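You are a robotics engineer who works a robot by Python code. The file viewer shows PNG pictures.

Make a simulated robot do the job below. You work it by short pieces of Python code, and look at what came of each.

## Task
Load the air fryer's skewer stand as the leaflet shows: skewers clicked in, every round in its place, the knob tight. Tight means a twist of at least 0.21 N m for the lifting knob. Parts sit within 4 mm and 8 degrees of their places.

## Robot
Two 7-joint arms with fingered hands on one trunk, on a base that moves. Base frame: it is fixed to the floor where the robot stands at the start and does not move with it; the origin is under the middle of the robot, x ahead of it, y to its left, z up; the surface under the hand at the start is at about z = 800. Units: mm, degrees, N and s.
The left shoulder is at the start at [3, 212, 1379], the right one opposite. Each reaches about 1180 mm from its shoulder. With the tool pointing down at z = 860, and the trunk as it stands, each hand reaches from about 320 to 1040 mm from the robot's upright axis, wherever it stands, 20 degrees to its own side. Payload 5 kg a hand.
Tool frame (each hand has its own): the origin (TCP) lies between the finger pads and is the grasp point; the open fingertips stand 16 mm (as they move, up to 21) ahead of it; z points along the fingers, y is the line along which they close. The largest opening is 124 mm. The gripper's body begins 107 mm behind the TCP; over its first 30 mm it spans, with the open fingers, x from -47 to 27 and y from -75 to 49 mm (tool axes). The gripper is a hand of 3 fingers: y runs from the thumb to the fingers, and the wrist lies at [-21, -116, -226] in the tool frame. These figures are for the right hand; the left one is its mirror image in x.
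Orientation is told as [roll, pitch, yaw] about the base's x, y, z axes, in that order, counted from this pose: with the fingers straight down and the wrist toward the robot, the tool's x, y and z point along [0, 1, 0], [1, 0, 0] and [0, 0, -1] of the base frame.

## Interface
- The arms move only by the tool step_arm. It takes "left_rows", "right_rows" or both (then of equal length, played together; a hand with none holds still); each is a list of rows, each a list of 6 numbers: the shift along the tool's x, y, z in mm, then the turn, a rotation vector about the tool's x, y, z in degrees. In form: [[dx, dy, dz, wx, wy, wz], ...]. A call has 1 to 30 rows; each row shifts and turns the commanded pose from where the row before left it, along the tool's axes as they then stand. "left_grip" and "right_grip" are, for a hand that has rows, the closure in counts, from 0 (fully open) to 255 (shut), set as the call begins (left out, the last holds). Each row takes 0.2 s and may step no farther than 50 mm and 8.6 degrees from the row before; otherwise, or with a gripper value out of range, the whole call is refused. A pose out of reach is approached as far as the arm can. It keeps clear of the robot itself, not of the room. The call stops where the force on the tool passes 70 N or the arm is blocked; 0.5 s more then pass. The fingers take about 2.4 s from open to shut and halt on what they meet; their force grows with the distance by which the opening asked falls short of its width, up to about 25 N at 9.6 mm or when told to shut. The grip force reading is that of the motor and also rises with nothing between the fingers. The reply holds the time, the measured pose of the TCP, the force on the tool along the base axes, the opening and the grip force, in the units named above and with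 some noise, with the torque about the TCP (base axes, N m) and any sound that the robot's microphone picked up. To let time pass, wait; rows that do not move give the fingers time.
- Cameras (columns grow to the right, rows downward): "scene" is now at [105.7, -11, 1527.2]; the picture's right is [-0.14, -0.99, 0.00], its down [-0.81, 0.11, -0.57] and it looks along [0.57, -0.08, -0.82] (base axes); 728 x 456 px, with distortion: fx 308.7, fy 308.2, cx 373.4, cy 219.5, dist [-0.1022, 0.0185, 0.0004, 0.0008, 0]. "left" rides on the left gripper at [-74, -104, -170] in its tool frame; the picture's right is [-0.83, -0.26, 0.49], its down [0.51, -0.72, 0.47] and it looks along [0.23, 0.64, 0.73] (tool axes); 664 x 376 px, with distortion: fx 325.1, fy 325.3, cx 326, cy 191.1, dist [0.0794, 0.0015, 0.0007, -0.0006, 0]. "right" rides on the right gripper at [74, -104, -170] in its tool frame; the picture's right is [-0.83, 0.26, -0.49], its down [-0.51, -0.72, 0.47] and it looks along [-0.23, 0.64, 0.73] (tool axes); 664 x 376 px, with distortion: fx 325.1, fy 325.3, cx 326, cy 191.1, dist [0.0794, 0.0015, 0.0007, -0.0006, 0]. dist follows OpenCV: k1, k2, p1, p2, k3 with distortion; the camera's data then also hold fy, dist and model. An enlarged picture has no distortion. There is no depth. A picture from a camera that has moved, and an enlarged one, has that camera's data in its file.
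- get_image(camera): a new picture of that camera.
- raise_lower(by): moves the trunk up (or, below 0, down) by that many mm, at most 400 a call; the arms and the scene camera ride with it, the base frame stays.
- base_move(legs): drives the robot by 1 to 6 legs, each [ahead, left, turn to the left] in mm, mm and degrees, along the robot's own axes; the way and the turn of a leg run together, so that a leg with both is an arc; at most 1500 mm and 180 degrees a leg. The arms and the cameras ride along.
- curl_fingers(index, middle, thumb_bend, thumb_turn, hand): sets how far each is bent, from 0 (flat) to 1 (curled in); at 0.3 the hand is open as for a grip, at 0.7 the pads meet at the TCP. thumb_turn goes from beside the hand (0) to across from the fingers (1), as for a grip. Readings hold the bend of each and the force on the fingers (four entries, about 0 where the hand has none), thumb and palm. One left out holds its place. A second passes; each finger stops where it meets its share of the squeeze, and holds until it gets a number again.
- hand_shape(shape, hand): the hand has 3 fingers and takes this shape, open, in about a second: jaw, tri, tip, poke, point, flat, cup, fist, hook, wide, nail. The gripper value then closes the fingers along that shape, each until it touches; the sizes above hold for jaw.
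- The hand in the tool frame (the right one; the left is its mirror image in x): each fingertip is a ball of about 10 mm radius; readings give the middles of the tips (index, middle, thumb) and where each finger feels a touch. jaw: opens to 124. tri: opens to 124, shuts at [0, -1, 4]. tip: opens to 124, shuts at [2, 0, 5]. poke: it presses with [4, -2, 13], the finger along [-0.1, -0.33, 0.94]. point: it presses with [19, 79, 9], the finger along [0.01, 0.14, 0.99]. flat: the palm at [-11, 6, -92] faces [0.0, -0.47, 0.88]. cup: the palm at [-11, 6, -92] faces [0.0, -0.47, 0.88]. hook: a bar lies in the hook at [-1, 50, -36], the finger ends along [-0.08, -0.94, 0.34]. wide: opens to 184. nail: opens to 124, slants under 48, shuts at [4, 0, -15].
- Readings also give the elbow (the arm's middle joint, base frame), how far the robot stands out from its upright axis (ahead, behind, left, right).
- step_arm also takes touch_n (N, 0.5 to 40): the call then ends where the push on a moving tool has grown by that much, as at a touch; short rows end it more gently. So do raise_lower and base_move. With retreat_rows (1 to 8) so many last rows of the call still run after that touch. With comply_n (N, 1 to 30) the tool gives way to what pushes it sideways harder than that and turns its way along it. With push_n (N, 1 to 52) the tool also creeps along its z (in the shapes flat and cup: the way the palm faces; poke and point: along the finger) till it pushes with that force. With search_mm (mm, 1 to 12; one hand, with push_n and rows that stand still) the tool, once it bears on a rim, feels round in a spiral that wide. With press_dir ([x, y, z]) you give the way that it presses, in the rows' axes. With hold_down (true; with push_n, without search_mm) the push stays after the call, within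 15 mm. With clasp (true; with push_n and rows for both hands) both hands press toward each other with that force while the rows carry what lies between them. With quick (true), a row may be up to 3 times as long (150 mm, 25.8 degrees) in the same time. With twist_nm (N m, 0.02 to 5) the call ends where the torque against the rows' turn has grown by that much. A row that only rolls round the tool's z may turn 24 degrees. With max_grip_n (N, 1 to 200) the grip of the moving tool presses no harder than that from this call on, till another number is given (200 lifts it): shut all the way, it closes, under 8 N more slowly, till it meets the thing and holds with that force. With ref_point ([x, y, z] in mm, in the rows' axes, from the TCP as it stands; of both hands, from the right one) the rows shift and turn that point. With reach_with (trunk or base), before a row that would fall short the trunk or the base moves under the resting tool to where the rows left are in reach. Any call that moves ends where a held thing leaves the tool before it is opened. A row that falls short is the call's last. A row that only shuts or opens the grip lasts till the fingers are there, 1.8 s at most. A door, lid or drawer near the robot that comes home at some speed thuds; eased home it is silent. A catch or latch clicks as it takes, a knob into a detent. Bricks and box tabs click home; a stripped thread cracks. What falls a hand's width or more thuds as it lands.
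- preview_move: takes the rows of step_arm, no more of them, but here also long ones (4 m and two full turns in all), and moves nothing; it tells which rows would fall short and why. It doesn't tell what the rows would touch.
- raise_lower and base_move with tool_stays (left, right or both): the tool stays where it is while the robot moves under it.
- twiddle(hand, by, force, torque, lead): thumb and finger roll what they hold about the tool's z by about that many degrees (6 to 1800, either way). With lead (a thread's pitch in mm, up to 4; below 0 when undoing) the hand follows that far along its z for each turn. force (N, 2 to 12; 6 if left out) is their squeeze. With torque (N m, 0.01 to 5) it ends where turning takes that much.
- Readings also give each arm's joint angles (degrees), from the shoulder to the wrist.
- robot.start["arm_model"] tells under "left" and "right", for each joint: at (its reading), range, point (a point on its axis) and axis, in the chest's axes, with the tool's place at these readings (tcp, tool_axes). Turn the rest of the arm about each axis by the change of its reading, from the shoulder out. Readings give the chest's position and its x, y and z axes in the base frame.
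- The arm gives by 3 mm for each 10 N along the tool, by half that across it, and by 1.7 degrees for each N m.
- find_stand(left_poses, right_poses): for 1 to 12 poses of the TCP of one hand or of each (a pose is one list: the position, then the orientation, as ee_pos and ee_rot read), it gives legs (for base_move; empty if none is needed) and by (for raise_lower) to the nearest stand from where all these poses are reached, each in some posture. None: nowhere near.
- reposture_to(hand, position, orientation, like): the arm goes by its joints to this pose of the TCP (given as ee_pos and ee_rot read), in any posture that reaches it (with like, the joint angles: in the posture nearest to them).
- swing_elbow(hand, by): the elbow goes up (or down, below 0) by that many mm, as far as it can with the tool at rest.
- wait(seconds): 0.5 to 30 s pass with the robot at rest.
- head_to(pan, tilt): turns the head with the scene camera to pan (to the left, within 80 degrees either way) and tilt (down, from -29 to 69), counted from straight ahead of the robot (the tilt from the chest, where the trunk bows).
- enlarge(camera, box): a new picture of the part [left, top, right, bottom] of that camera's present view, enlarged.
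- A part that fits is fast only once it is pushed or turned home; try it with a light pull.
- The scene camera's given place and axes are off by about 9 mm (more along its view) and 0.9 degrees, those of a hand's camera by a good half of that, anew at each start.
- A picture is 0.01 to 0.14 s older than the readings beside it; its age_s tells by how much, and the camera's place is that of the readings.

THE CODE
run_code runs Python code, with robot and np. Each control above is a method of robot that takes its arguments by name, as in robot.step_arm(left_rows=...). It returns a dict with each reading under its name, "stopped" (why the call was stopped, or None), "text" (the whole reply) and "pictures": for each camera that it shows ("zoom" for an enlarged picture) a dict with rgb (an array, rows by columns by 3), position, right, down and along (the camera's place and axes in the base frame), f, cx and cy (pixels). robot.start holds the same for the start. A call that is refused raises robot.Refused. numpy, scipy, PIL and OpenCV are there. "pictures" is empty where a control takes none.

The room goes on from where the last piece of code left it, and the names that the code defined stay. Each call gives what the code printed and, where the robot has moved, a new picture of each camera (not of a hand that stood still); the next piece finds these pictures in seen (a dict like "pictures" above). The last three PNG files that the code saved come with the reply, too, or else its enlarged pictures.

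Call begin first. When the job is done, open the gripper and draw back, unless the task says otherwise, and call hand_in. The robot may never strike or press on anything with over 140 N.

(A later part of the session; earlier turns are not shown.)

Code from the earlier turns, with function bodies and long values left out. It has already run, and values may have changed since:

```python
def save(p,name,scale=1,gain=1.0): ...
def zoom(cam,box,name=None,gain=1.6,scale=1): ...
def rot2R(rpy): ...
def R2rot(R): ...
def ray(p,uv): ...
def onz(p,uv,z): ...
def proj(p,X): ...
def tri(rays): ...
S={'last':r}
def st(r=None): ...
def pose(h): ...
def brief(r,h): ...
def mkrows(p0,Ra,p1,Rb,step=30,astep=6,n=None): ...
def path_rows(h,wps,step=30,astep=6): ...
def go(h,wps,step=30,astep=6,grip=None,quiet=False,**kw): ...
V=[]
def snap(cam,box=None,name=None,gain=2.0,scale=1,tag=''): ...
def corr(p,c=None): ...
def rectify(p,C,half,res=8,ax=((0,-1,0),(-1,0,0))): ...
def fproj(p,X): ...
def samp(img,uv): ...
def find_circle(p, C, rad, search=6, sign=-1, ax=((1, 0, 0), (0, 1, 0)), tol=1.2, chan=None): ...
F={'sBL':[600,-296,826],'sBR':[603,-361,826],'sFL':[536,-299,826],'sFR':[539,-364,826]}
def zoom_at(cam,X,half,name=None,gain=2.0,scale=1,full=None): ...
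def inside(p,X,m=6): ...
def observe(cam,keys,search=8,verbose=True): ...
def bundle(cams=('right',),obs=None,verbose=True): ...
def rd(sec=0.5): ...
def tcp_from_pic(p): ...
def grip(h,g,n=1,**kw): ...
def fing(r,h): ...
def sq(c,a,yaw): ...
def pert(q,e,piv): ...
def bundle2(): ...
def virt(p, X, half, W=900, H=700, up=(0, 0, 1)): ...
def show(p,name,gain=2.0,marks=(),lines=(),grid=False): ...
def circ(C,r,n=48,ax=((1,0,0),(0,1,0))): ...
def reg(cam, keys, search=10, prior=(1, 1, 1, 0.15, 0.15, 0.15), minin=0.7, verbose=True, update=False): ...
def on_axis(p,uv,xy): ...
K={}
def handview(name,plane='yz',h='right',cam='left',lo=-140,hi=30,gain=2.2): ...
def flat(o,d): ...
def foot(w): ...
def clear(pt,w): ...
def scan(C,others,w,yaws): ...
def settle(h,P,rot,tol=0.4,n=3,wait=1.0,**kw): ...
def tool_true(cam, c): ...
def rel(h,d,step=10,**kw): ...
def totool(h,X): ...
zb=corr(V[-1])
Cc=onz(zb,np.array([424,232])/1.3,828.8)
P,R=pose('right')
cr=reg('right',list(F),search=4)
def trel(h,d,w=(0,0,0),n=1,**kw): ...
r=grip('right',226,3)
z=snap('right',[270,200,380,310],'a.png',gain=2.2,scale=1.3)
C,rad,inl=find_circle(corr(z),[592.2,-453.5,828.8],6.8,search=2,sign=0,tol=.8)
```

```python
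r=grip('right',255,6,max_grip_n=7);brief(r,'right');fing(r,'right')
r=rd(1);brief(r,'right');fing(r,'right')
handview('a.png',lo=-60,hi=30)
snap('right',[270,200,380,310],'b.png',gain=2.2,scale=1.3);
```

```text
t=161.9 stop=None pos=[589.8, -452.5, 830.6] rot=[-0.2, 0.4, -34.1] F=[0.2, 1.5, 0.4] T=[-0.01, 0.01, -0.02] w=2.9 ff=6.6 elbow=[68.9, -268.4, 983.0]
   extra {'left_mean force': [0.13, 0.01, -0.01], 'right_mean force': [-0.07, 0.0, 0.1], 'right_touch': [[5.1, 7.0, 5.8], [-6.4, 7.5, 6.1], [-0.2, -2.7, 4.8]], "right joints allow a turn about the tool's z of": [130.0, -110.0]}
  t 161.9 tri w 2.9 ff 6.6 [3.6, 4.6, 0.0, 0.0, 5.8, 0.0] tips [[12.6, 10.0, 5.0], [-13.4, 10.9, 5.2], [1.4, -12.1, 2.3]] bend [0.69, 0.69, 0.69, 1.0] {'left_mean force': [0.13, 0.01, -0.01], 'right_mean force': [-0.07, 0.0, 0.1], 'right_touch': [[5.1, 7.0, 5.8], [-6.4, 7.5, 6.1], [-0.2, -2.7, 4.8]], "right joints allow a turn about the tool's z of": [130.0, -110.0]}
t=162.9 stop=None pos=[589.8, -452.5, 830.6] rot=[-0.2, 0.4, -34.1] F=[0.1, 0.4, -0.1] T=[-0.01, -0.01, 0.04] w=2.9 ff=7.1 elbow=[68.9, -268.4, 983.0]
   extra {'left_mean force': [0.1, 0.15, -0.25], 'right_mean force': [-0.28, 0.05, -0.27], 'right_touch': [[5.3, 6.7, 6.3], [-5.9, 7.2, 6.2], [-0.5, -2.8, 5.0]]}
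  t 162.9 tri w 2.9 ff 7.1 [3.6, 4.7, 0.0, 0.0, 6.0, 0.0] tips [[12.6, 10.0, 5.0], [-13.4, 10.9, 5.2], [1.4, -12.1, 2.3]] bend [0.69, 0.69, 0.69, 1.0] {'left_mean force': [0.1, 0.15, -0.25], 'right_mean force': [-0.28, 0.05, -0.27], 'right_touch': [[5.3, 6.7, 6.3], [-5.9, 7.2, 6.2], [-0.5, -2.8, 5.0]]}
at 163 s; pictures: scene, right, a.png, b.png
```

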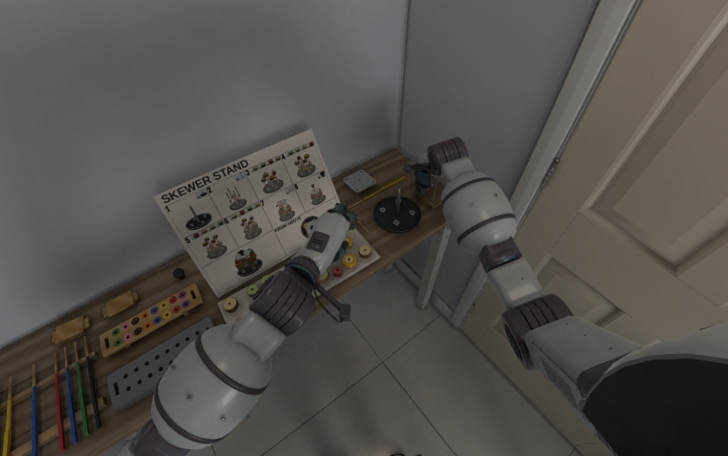

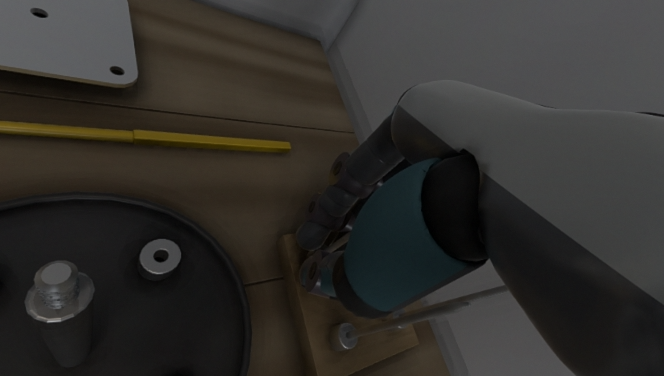

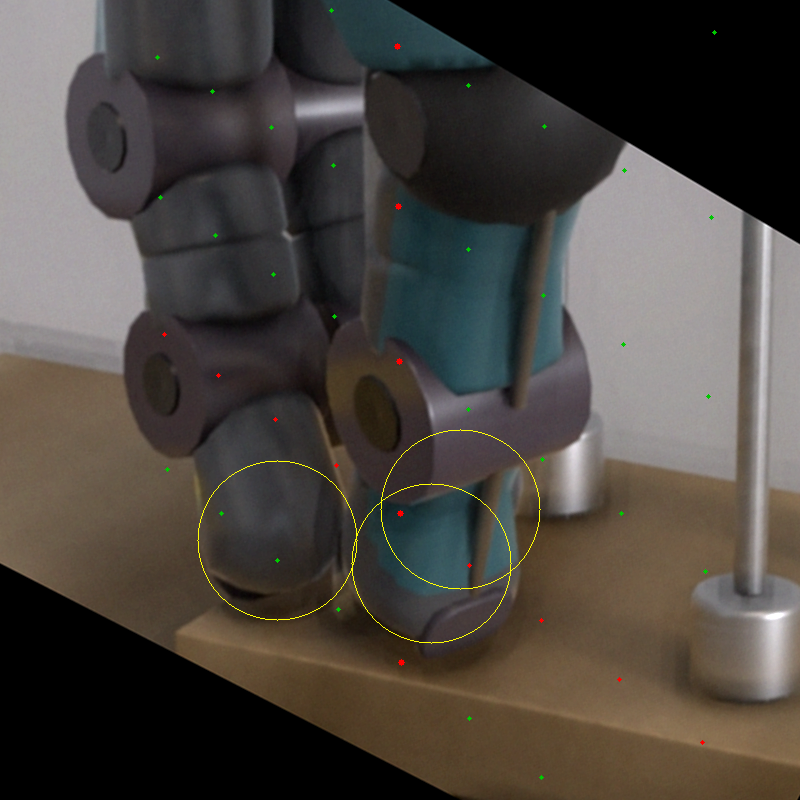

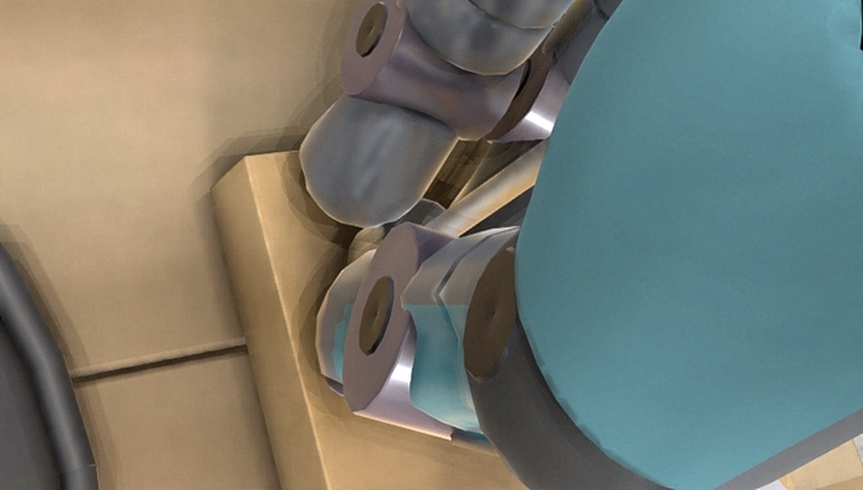

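```python
r=rel('right',[0,0,30],step=2);fing(r,'right')
r=rd(1);brief(r,'right')
handview('a.png',lo=-40,hi=50)
snap('right',[260,200,370,310],'b.png',gain=2.2,scale=1.3);
```

```text
t=166.2 stop=None pos=[589.8, -451.6, 862.1] rot=[-0.2, 0.4, -34.1] F=[-0.2, 0.9, 0.1] T=[0.01, 0.0, -0.01] w=1.8 ff=6.9 elbow=[73.6, -272.1, 987.3]
   extra {'right_touch': [[5.2, 7.8, 5.6], [-6.7, 7.2, 5.8], [0.7, -2.7, 5.2]], "right joints allow a turn about the tool's z of": [140.0, -120.0]}
  t 166.2 tri w 1.8 ff 6.9 [3.4, 5.2, 0.0, 0.0, 6.2, 0.1] tips [[12.6, 10.0, 5.0], [-13.4, 10.9, 5.2], [-0.1, -11.9, 4.3]] bend [0.7, 0.69, 0.7, 1.0] {'right_touch': [[5.2, 7.8, 5.6], [-6.7, 7.2, 5.8], [0.7, -2.7, 5.2]], "right joints allow a turn about the tool's z of": [140.0, -120.0]}
t=167.2 stop=None pos=[589.8, -451.5, 861.7] rot=[-0.2, 0.4, -34.1] F=[-0.1, 0.3, 0.2] T=[0.0, -0.02, 0.03] w=1.8 ff=6.4 elbow=[73.6, -272.1, 987.3]
   extra {'left_mean force': [-0.24, -0.11, -0.21], 'right_mean force': [-0.06, 0.01, -0.08], 'right_touch': [[4.5, 7.1, 5.7], [-6.1, 6.7, 6.2], [-0.3, -2.7, 5.9]]}
at 167 s; pictures: scene, right, a.png, b.png
```

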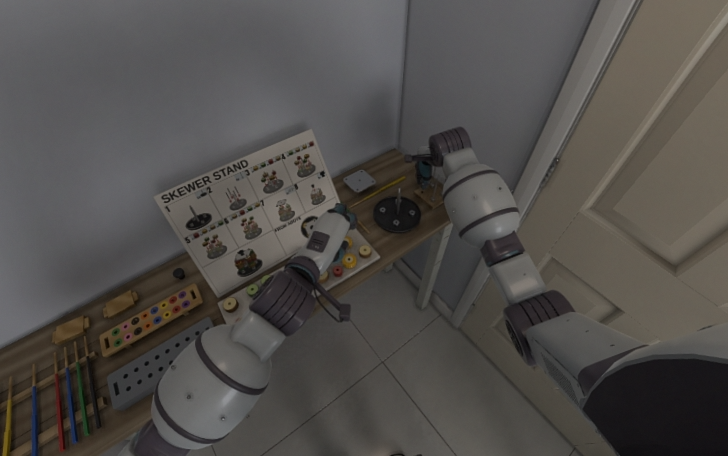

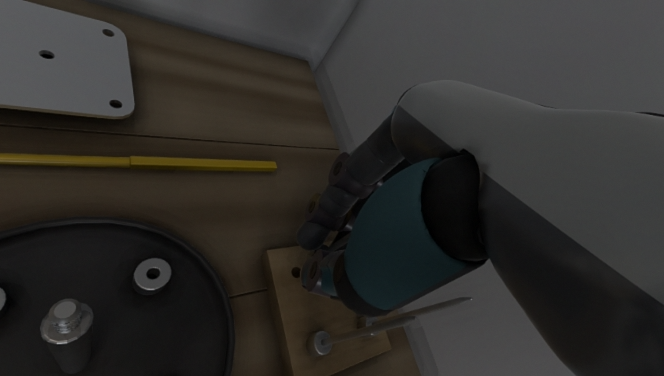

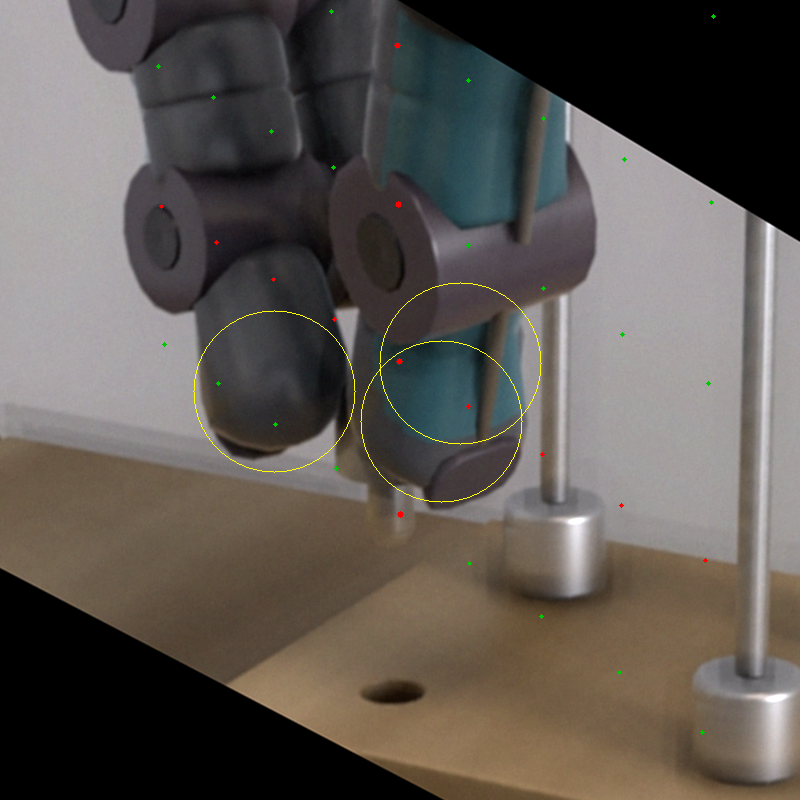

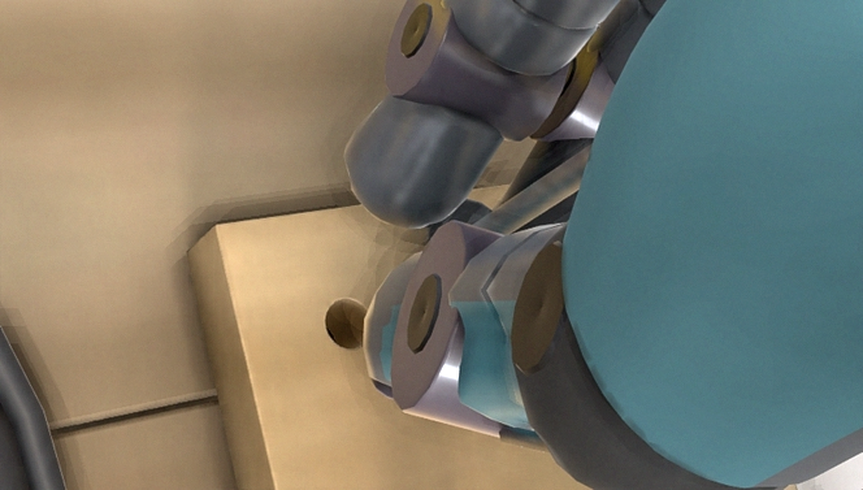

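```python
def truepose(verbose=False):
    c=reg('right',list(F),search=4,verbose=verbose); S['cr']=c
    return tool_true('right',c)
def regleft(keys=None):
    return reg('left',keys or list(F),search=5,minin=.6,verbose=False,update=True,prior=(.5,.5,.5,.1,.1,.1))
def inhand(name,cz=0,half=38,gain=2.4):
    P,R=truepose();regleft()
    c=P+R@np.array([0,3,cz]);v=virt(corr(zoom_at('left',c,half*1.1)),c,half,W=700,H=900)
    show(v,name,gain);print('true-read',P-pose('right')[0]);return (v,P,R)
r=rel('right',[0,0,105],step=15)
r=go('right',[([600,-296,965],[0,0,-34])],step=20)
r=go('right',[([600,-296,880],[0,0,-40])],step=15,touch_n=3);rd(1.5);fing(st(),'right')
h1=inhand('a.png')
```

```text
t=169.1 stop=None pos=[588.8, -452.6, 965.3] rot=[-0.2, 0.4, -34.1] F=[0.9, -0.2, -0.3] T=[-0.01, -0.01, -0.02] w=1.8 ff=7.2 elbow=[94.1, -295.0, 1012.1]
   extra {'right_touch': [[5.1, 6.9, 6.1], [-5.9, 7.3, 5.7], [0.0, -3.5, 6.4]], "right joints allow a turn about the tool's z of": [170.0, -150.0]}
t=171.2 stop=None pos=[599.8, -295.2, 967.4] rot=[0.1, -0.1, -33.7] F=[0.1, 0.9, 0.0] T=[0.01, 0.01, 0.02] w=1.8 ff=7.3 elbow=[106.8, -223.4, 976.1]
   extra {'right_touch': [[5.2, 6.9, 6.2], [-6.3, 6.7, 6.9], [-0.1, -3.1, 5.8]], "right joints allow a turn about the tool's z of": [60.0, -220.0]}
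t=175.1 stop=None pos=[600.6, -296.1, 878.3] rot=[0.3, 0.1, -40.2] F=[0.8, -0.5, -0.4] T=[0.02, 0.02, -0.01] w=1.8 ff=6.9 elbow=[77.1, -220.3, 966.8]
   extra {'right_touch': [[4.8, 6.3, 5.6], [-5.6, 6.9, 6.9], [-0.2, -3.3, 6.1]], "right joints allow a turn about the tool's z of": [30.0, -220.0]}
  t 176.6 tri w 1.8 ff 6.4 [3.5, 5.2, 0.0, 0.0, 6.0, 0.0] tips [[12.6, 10.0, 5.0], [-13.4, 10.9, 5.2], [-0.1, -10.6, 4.1]] bend [0.7, 0.69, 0.7, 1.0] {'left_mean force': [-0.11, -0.15, 0.09], 'right_mean force': [-0.01, -0.02, -0.12], 'right_touch': [[4.5, 7.3, 6.7], [-5.1, 7.3, 5.8], [-0.2, -2.8, 6.1]]}
true-read [ 0.83 -0.2   0.44]
at 177 s; pictures: scene, right, a.png
```

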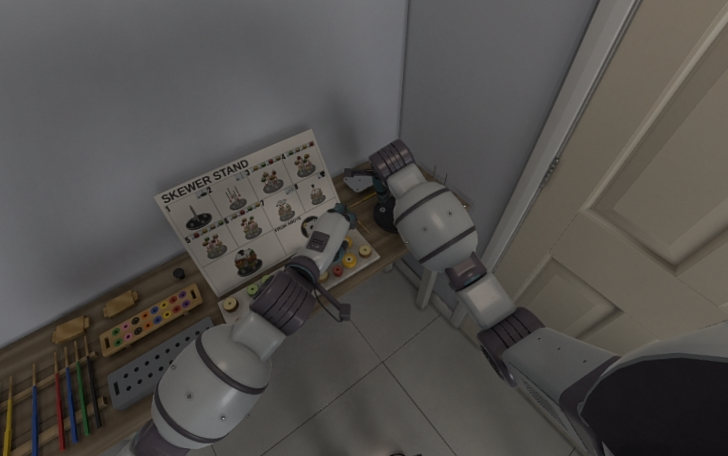

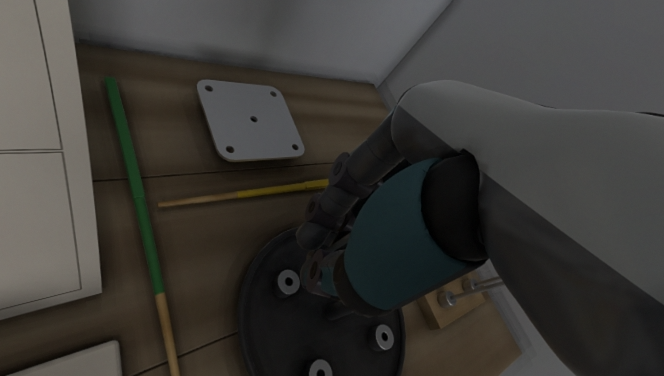

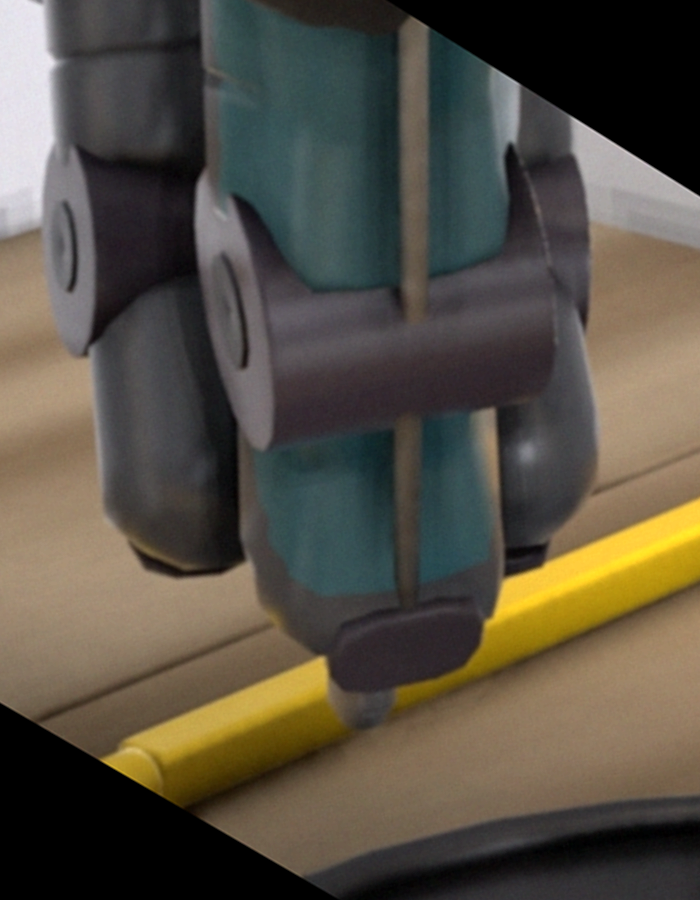

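```python
wp=[([600,-296,965],None),([533,-302,965],[0,0,48])]
print(robot.preview_move(right_rows=path_rows('right',wp))['text'])
r=go('right',wp,step=15,astep=5)
r=go('right',[([533,-302,868],[0,0,48])],step=15,touch_n=3);rd(1.5);fing(st(),'right')
h2=inhand('a.png',cz=-10,half=55)
```

```text
every row is in reach
right fingertips at the last pose, as now bent (base frame): [[531.0, -287.0, 961.0], [551.0, -303.0, 961.0], [526.0, -311.0, 962.0]]
t=180.3 stop=stopped in row 17 (right hand): the held thing left the tool; the commanded pose is now the measured one pos=[567.5, -297.0, 966.1] rot=[-0.3, 0.3, 4.1] F=[0.0, -0.2, 0.9] T=[0.0, 0.04, 0.03] w=1.5 ff=6.9 elbow=[54.2, -308.1, 1004.2]
   extra {"right joints allow a turn about the tool's z of": [100.0, -180.0], 'heard': 'thud', 'stopped in row 17 (right hand)': 'the held thing left the tool; the commanded pose is now the measured one'}
t=184.9 stop=None pos=[532.9, -305.0, 868.0] rot=[0.1, 0.1, 48.0] F=[-0.7, 0.0, 0.0] T=[0.01, -0.05, 0.02] w=1.5 ff=7.3 elbow=[36.0, -340.5, 1025.8]
   extra {"right joints allow a turn about the tool's z of": [140.0, -140.0]}
  t 186.4 tri w 1.5 ff 6.7 [0.1, 0.0, 0.0, 0.1, 0.0, 0.0] tips [[12.1, 6.7, 3.0], [-13.4, 8.3, 2.2], [0.2, -5.8, 2.3]] bend [0.71, 0.71, 0.72, 1.0] {'left_mean force': [-0.06, -0.06, 0.0], 'right_mean force': [0.0, -0.11, -0.05]}
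true-read [ 0.51 -0.82 -0.07]
at 186 s; pictures: scene, right, a.png
```

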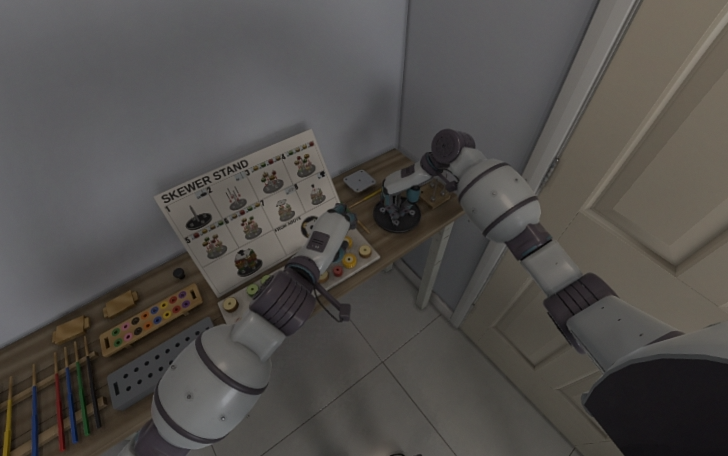

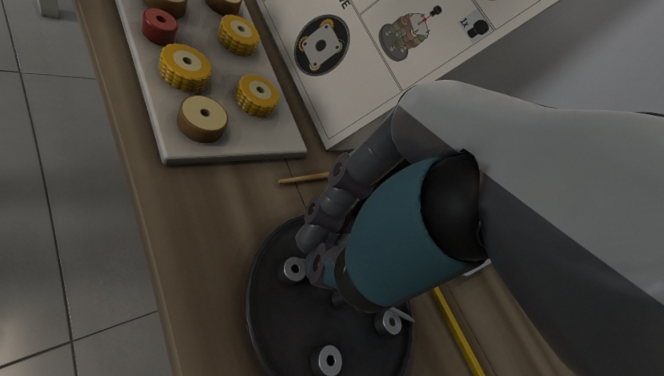

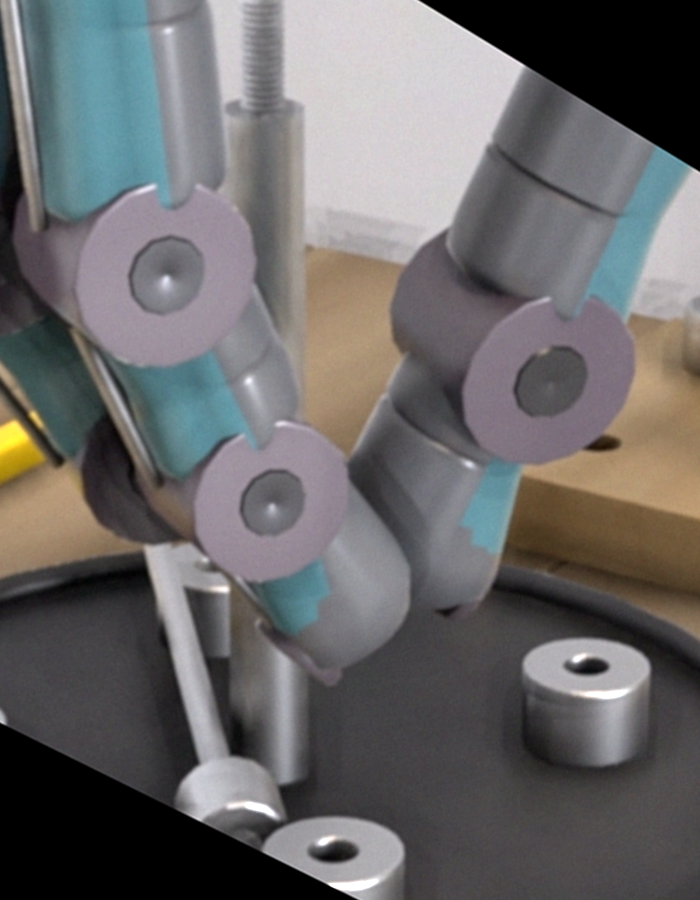

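```python
class Stop(Exception): pass
def chk(r):
    if r['stopped']: raise Stop(r['stopped'])
    return r
chk(go('right',[([533,-302,975],None)],step=20,quiet=True))
chk(go('right',[([500,-380,980],[0,0,-10])],step=20,astep=5));rd(1.5)
cr=reg('right',list(F),search=4);regleft()
Xc=[568,-330,820]
vr=virt(corr(zoom_at('right',Xc,65),cr),Xc,65);show(vr,'a.png',2.4,marks=[F[k] for k in F])
vl=virt(corr(zoom_at('left',Xc,65)),Xc,55);show(vl,'b.png',2.4,marks=[F[k] for k in F]);
```

```text
t=190.8 stop=None pos=[499.3, -380.6, 982.5] rot=[0.3, 0.0, -9.9] F=[-0.5, -0.3, -0.2] T=[0.02, 0.05, -0.01] w=1.5 ff=7.3 elbow=[-15.8, -343.8, 1013.2]
   extra {"right joints allow a turn about the tool's z of": [120.0, -200.0]}
   sBL [ 1.44 -0.2   0.  ] 8.98 1.0
   sBR [ 1.42 -0.35  0.  ] 8.97 0.78
   sFL [ 1.32 -0.19  0.  ] 8.98 0.96
   sFR [ 1.33 -0.34  0.  ] 8.97 1.0
   pBL [ 1.83 -0.23  0.  ] 3.56 0.85
   pBR [ 1.8  -0.37  0.  ] 3.56 0.88
   pFL [ 1.73 -0.23  0.  ] 3.55 0.96
   pFR [ 1.68 -0.34  0.  ] 3.55 0.96
   pC [ 1.78 -0.29  0.  ] 3.55 0.88
  reg right ['sBL', 'sBR', 'sFL', 'sFR', 'pBL', 'pBR', 'pFL', 'pFR', 'pC'] [ 1.98  2.9   1.16 -0.03  0.52 -0.09] res [ 0.02 -0.   -0.   -0.02  0.01  0.   -0.03  0.02  0.   -0.    0.   -0.02 -0.02  0.01  0.01  0.   -0.    0.01]
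at 192 s; pictures: scene, right, a.png, b.png
```

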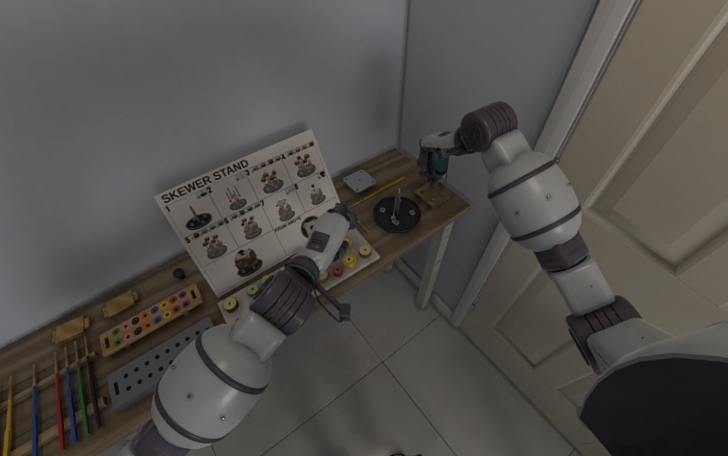

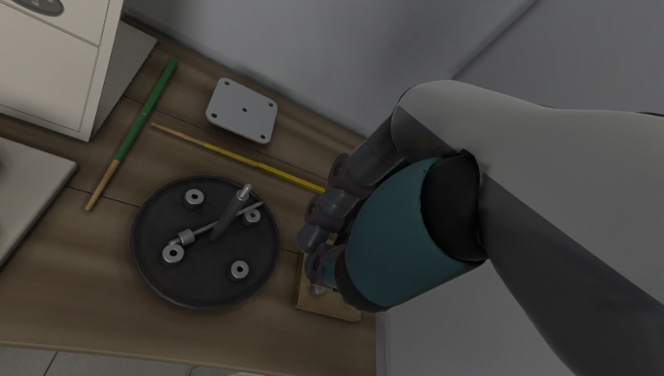

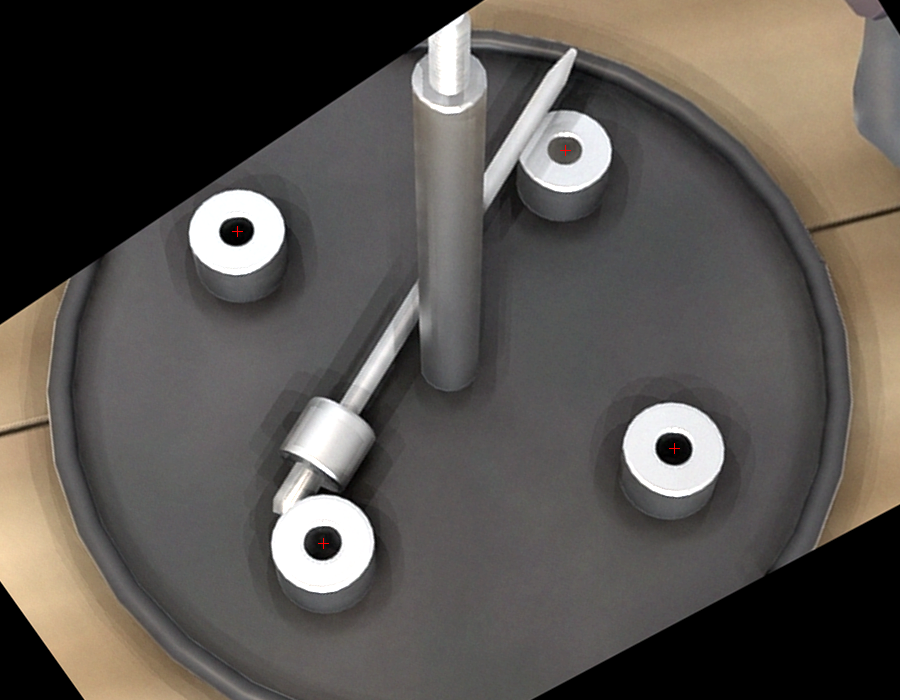

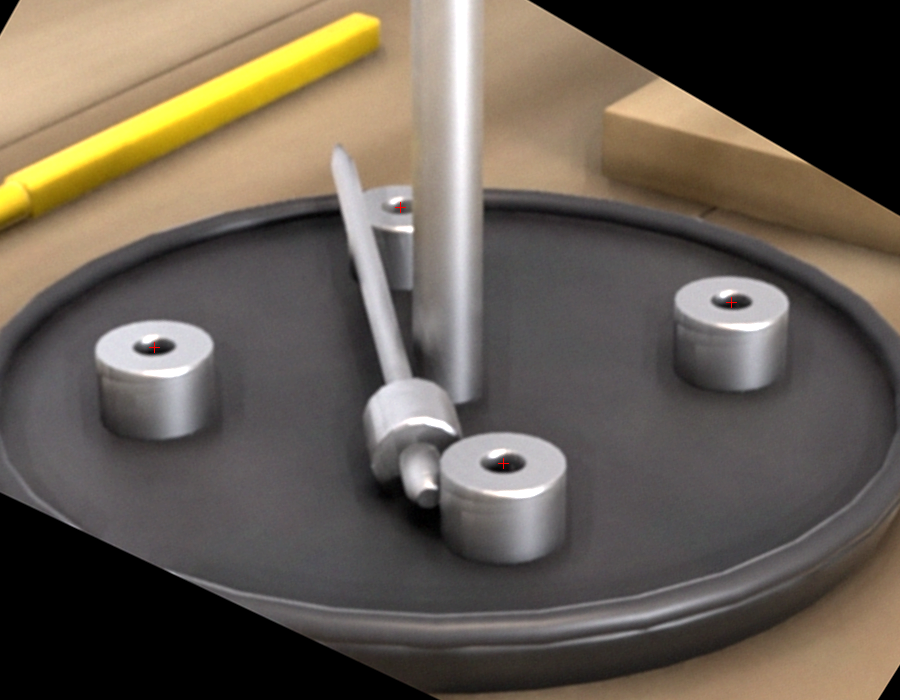

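```python
sk_tip,e1=tri([ray(vr,(573,50)),ray(vl,(338,146))]);sk_peg,e2=tri([ray(vr,(281,507)),ray(vl,(428,498))])
cb,e3=tri([ray(vr,(313,457)),ray(vl,(416,452))])
u=(sk_tip-sk_peg);L=np.linalg.norm(u);u/=L
print(sk_tip,e1,sk_peg,e2,L,u,np.degrees(np.arctan2(u[1],u[0])),np.degrees(np.arcsin(u[2])),cb,e3,(cb-sk_peg)@u)
st(robot.hand_shape(shape='tip',hand='right'))
r=grip('right',215,3);fing(r,'right')
chk(go('right',[([500,-400,975],[0,0,-5])],step=20))
Rg=rot2R([0,0,-5]);tgt=K['FL']+[0.3,-0.4,0]-Rg@np.array([1,0,0]);tgt[2]=945
r=settle('right',tgt,[0,0,-5],n=2);brief(r,'right')
P,R=truepose();print(P,tgt)
handview('a.png',lo=-70,hi=70)
```

```text
[ 621.68 -367.38  828.56] [0.06456142224659964, 0.06456142224654944] [ 544.75 -293.69  817.91] [0.6826020502991833, 0.6826020502991929] 107.06023853894418 [ 0.72 -0.69  0.1 ] -43.76976570301374 5.7074403122941515 [ 552.51 -301.11  819.58] [0.4326413507769194, 0.4326413507770429] 10.846029506598699
  t 196.3 tip w 21.3 ff 0.2 [0.1, 0.0, 0.0, 0.1, 0.1, 0.0] tips [[2.4, 19.5, 5.1], [-13.0, -4.8, -56.8], [-0.6, -20.5, 3.2]] bend [0.63, 0.93, 0.63, 1.0] {'left_mean force': [0.02, -0.1, 0.04], 'right_mean force': [-0.06, 0.01, -0.08], "right joints allow a turn about the tool's z of": [120.0, -200.0]}
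t=197.2 stop=None pos=[501.7, -398.6, 975.6] rot=[-0.2, -0.3, -5.0] F=[-0.1, 0.2, 0.6] T=[0.01, 0.06, 0.04] w=21.3 ff=0.1 elbow=[-18.1, -355.2, 1020.2]
   extra {"right joints allow a turn about the tool's z of": [130.0, -190.0]}
t=200.6 stop=None pos=[542.6, -456.9, 945.3] rot=[-0.1, 0.1, -5.0] F=[1.0, 0.3, -0.4] T=[-0.01, 0.01, -0.02] w=21.3 ff=0.1 elbow=[19.1, -356.8, 1029.1]
   extra {'left_mean force': [-0.26, 0.11, 0.14], 'right_mean force': [0.32, -0.17, -0.06]}
[ 543.27 -456.9   945.16] [ 542.56 -457.22  945.  ]
at 201 s; pictures: scene, right, a.png
```

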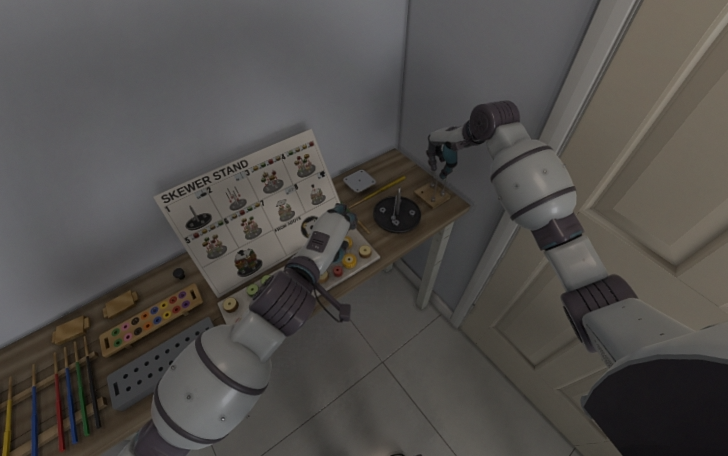

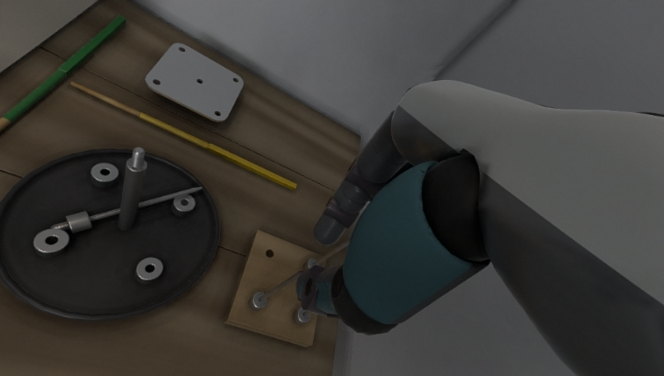

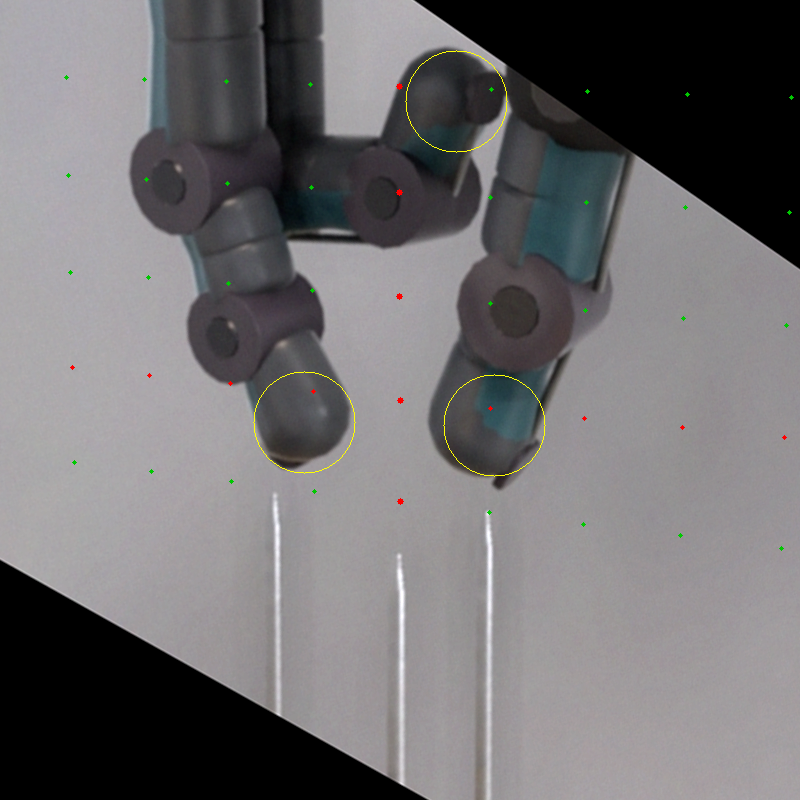

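```python
chk(rel('right',[0,0,-45],step=5,touch_n=2,quiet=True));r=rd(1);brief(r,'right')
r=grip('right',236,3);fing(r,'right')
P,R=truepose();print(R.T@(K['FL']+[0.3,-0.4,68]-P))
snap('right',[280,210,370,300],'b.png',gain=2.4,scale=1.2)
r=grip('right',255,6,max_grip_n=10);fing(r,'right')
r=rd(1);brief(r,'right');fing(r,'right')
handview('a.png',lo=-30,hi=100)
snap('right',[240,210,370,320],'c.png',gain=2.4,scale=1.2);
```

```text
t=203.8 stop=None pos=[540.9, -456.0, 900.3] rot=[-0.1, 0.1, -5.0] F=[-0.1, -0.3, 0.2] T=[0.0, 0.0, 0.0] w=21.3 ff=0.0 elbow=[12.8, -350.0, 1018.1]
   extra {'left_mean force': [-0.3, -0.01, 0.47], 'right_mean force': [-0.26, 0.1, -0.14]}
  t 205.5 tip w 12.2 ff 0.1 [0.0, 0.0, 0.0, 0.1, 0.1, 0.1] tips [[3.5, 13.9, 5.3], [-13.1, -4.6, -57.1], [-0.1, -14.0, 3.9]] bend [0.66, 0.93, 0.66, 1.0] {'left_mean force': [0.0, 0.03, 0.23], 'right_mean force': [0.0, 0.2, -0.11], "right joints allow a turn about the tool's z of": [210.0, -160.0]}
[-1.06  1.11  3.47]
  t 208.0 tip w 0.1 ff 6.8 [0.0, 0.0, 0.0, 0.1, 0.1, 0.0] tips [[4.3, 6.5, 6.4], [-13.1, -4.6, -57.1], [-0.2, -8.1, 3.0]] bend [0.68, 0.93, 0.7, 1.0] {'left_mean force': [0.13, -0.03, -0.11], 'right_mean force': [0.19, 0.09, 0.17], "right joints allow a turn about the tool's z of": [210.0, -160.0], 'stopped in row 6 (right hand)': 'the held thing left the tool; the commanded pose is now the measured one'}
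t=209.0 stop=None pos=[540.9, -456.0, 900.3] rot=[-0.1, 0.1, -5.0] F=[-0.9, 0.5, -0.6] T=[-0.01, 0.0, 0.03] w=0.1 ff=6.6 elbow=[12.8, -350.0, 1018.1]
   extra {'left_mean force': [0.17, -0.09, -0.16], 'right_mean force': [-0.12, -0.38, 0.02]}
  t 209.0 tip w 0.1 ff 6.6 [0.1, 0.1, 0.1, 0.1, 0.1, 0.0] tips [[4.1, 7.1, 4.7], [-12.8, -3.7, -58.2], [0.0, -8.1, 4.4]] bend [0.68, 0.94, 0.7, 1.0] {'left_mean force': [0.17, -0.09, -0.16], 'right_mean force': [-0.12, -0.38, 0.02]}
at 209 s; pictures: scene, right, b.png, a.png, c.png
```

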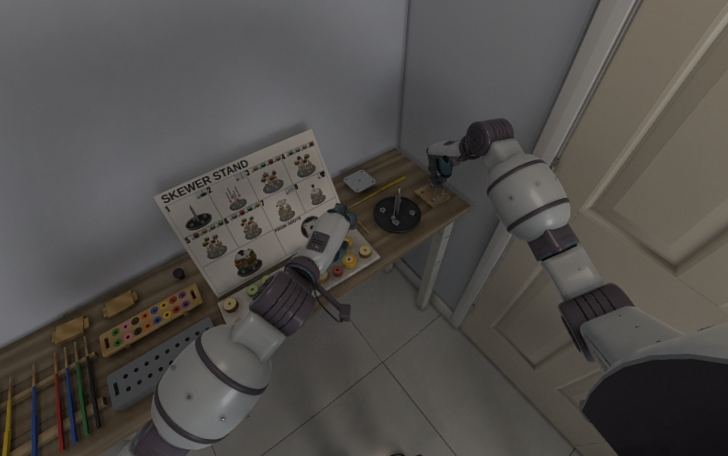

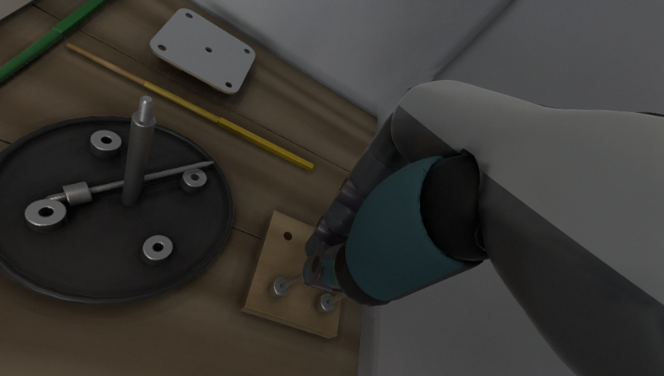

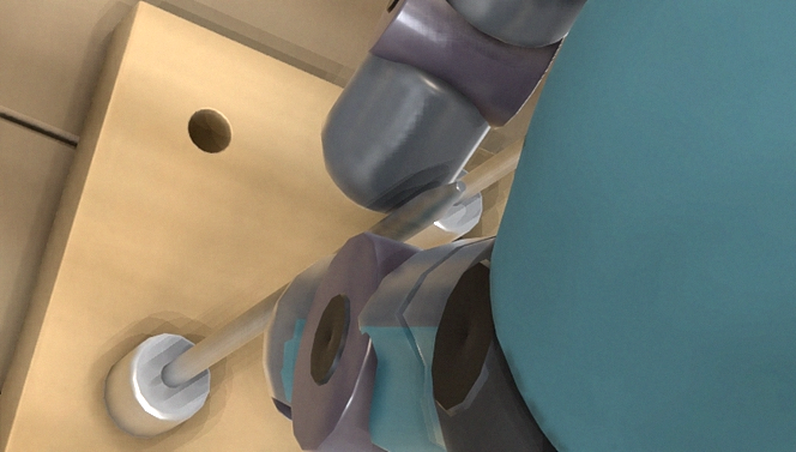

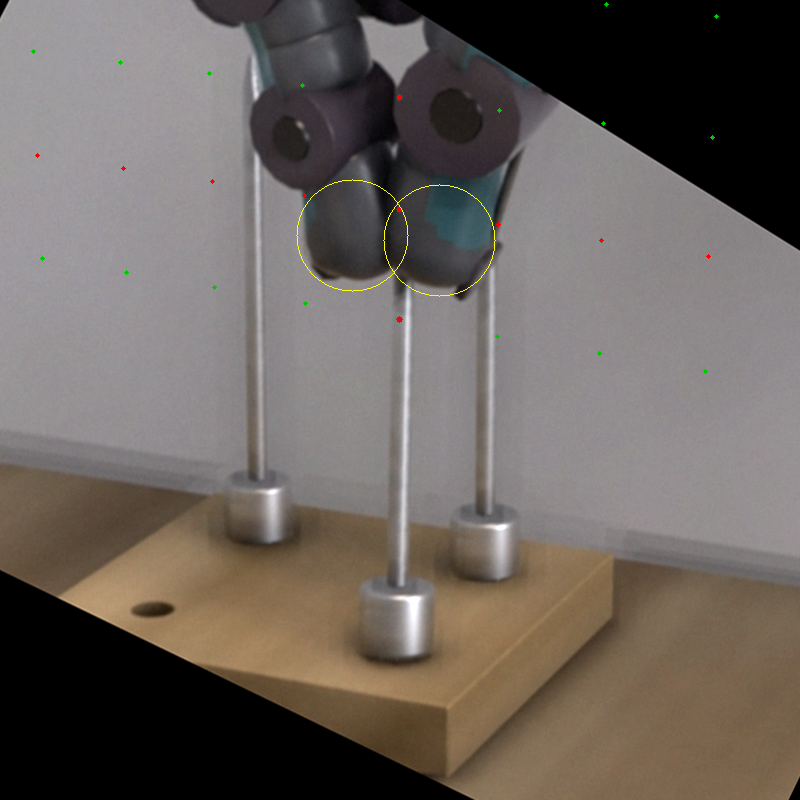

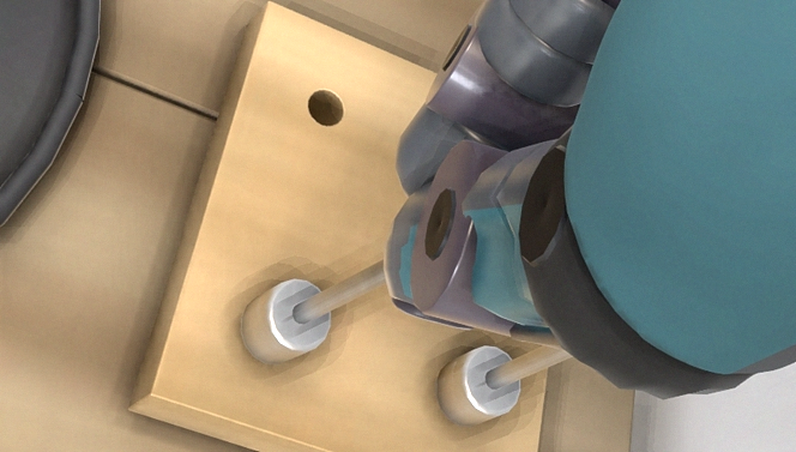

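```python
r=grip('right',222,3);fing(r,'right')
def servo(target_w,want_tool,rot=None,tol=0.5,n=5,zfix=True):
    # move so that world point target_w lies at want_tool in the (true) tool frame
    for i in range(n):
        P,R=truepose();e=np.array(target_w)-(P+R@np.array(want_tool))
        if not zfix:e[2]=0
        print('   servo err',e)
        if np.linalg.norm(e[:2])<tol and abs(e[2])<1: break
        p0,R0_=pose('right');chk(go('right',[(p0+e,None)],quiet=True));rd(1)
    return P,R
servo(K['FL']+[0.3,-0.4,68],[2.0,-0.5,4.5])
r=grip('right',238,3);fing(r,'right')
snap('right',[280,210,370,300],'b.png',gain=2.4,scale=1.2)
r=grip('right',255,5,max_grip_n=5);fing(r,'right')
r=rd(1);brief(r,'right');fing(r,'right')
handview('a.png',lo=-30,hi=100)
snap('right',[240,210,370,320],'c.png',gain=2.4,scale=1.2);
```

```text
t 210.6 tip w 13.3 ff 0.0 [0.1, 0.0, 0.0, 0.1, 0.0, 0.0] tips [[2.4, 17.4, 5.7], [-12.9, -4.8, -56.0], [0.2, -19.2, 4.4]] bend [0.63, 0.93, 0.65, 1.0] {'left_mean force': [-0.2, 0.12, 0.14], 'right_mean force': [0.09, -0.02, 0.06], "right joints allow a turn about the tool's z of": [210.0, -160.0]}
   servo err [ 1.33 -3.17  1.  ]
   servo err [-0.6   1.27 -0.7 ]
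   servo err [-0.18 -1.02  0.36]
   servo err [ 1.75  0.18 -0.73]
   servo err [-0.69  1.4   0.77]
  t 219.3 tip w 6.5 ff 0.0 [0.1, 0.1, 0.0, 0.1, 0.0, 0.0] tips [[2.8, 13.6, 6.3], [-12.9, -4.8, -56.0], [0.1, -14.6, 3.2]] bend [0.66, 0.93, 0.68, 1.0] {'left_mean force': [-0.22, -0.08, 0.15], 'right_mean force': [-0.04, 0.07, 0.11], "right joints allow a turn about the tool's z of": [210.0, -160.0]}
  t 221.0 tip w 0.1 ff 2.8 [6.7, 0.0, 0.1, 0.0, 7.2, 0.1] tips [[3.6, 5.5, 4.5], [-13.7, -4.5, -64.6], [-1.3, -11.8, 6.3]] bend [0.67, 0.97, 0.7, 1.0] {'left_mean force': [-0.1, -0.02, -0.01], 'right_mean force': [0.24, 0.11, 0.36], 'right_touch': [[-0.2, -0.1, 5.2], None, [-0.2, -3.5, 5.1]], "right joints allow a turn about the tool's z of": [210.0, -160.0]}
t=222.0 stop=None pos=[543.4, -460.3, 901.5] rot=[-0.1, 0.1, -5.0] F=[-0.2, 0.1, 1.5] T=[-0.02, 0.0, -0.04] w=0.1 ff=3.0 elbow=[12.1, -348.4, 1023.0]
   extra {'left_mean force': [-0.13, 0.09, 0.03], 'right_mean force': [0.13, 0.38, 1.23], 'right_touch': [[0.8, 0.1, 5.1], None, [-1.0, -4.0, 5.6]]}
  t 222.0 tip w 0.1 ff 3.0 [6.4, 0.0, 0.0, 0.0, 6.7, 0.0] tips [[3.6, 5.5, 4.5], [-13.7, -4.5, -64.6], [-1.3, -11.8, 6.3]] bend [0.67, 0.97, 0.7, 1.0] {'left_mean force': [-0.13, 0.09, 0.03], 'right_mean force': [0.13, 0.38, 1.23], 'right_touch': [[0.8, 0.1, 5.1], None, [-1.0, -4.0, 5.6]]}
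at 222 s; pictures: scene, b.png, a.png, c.png
```

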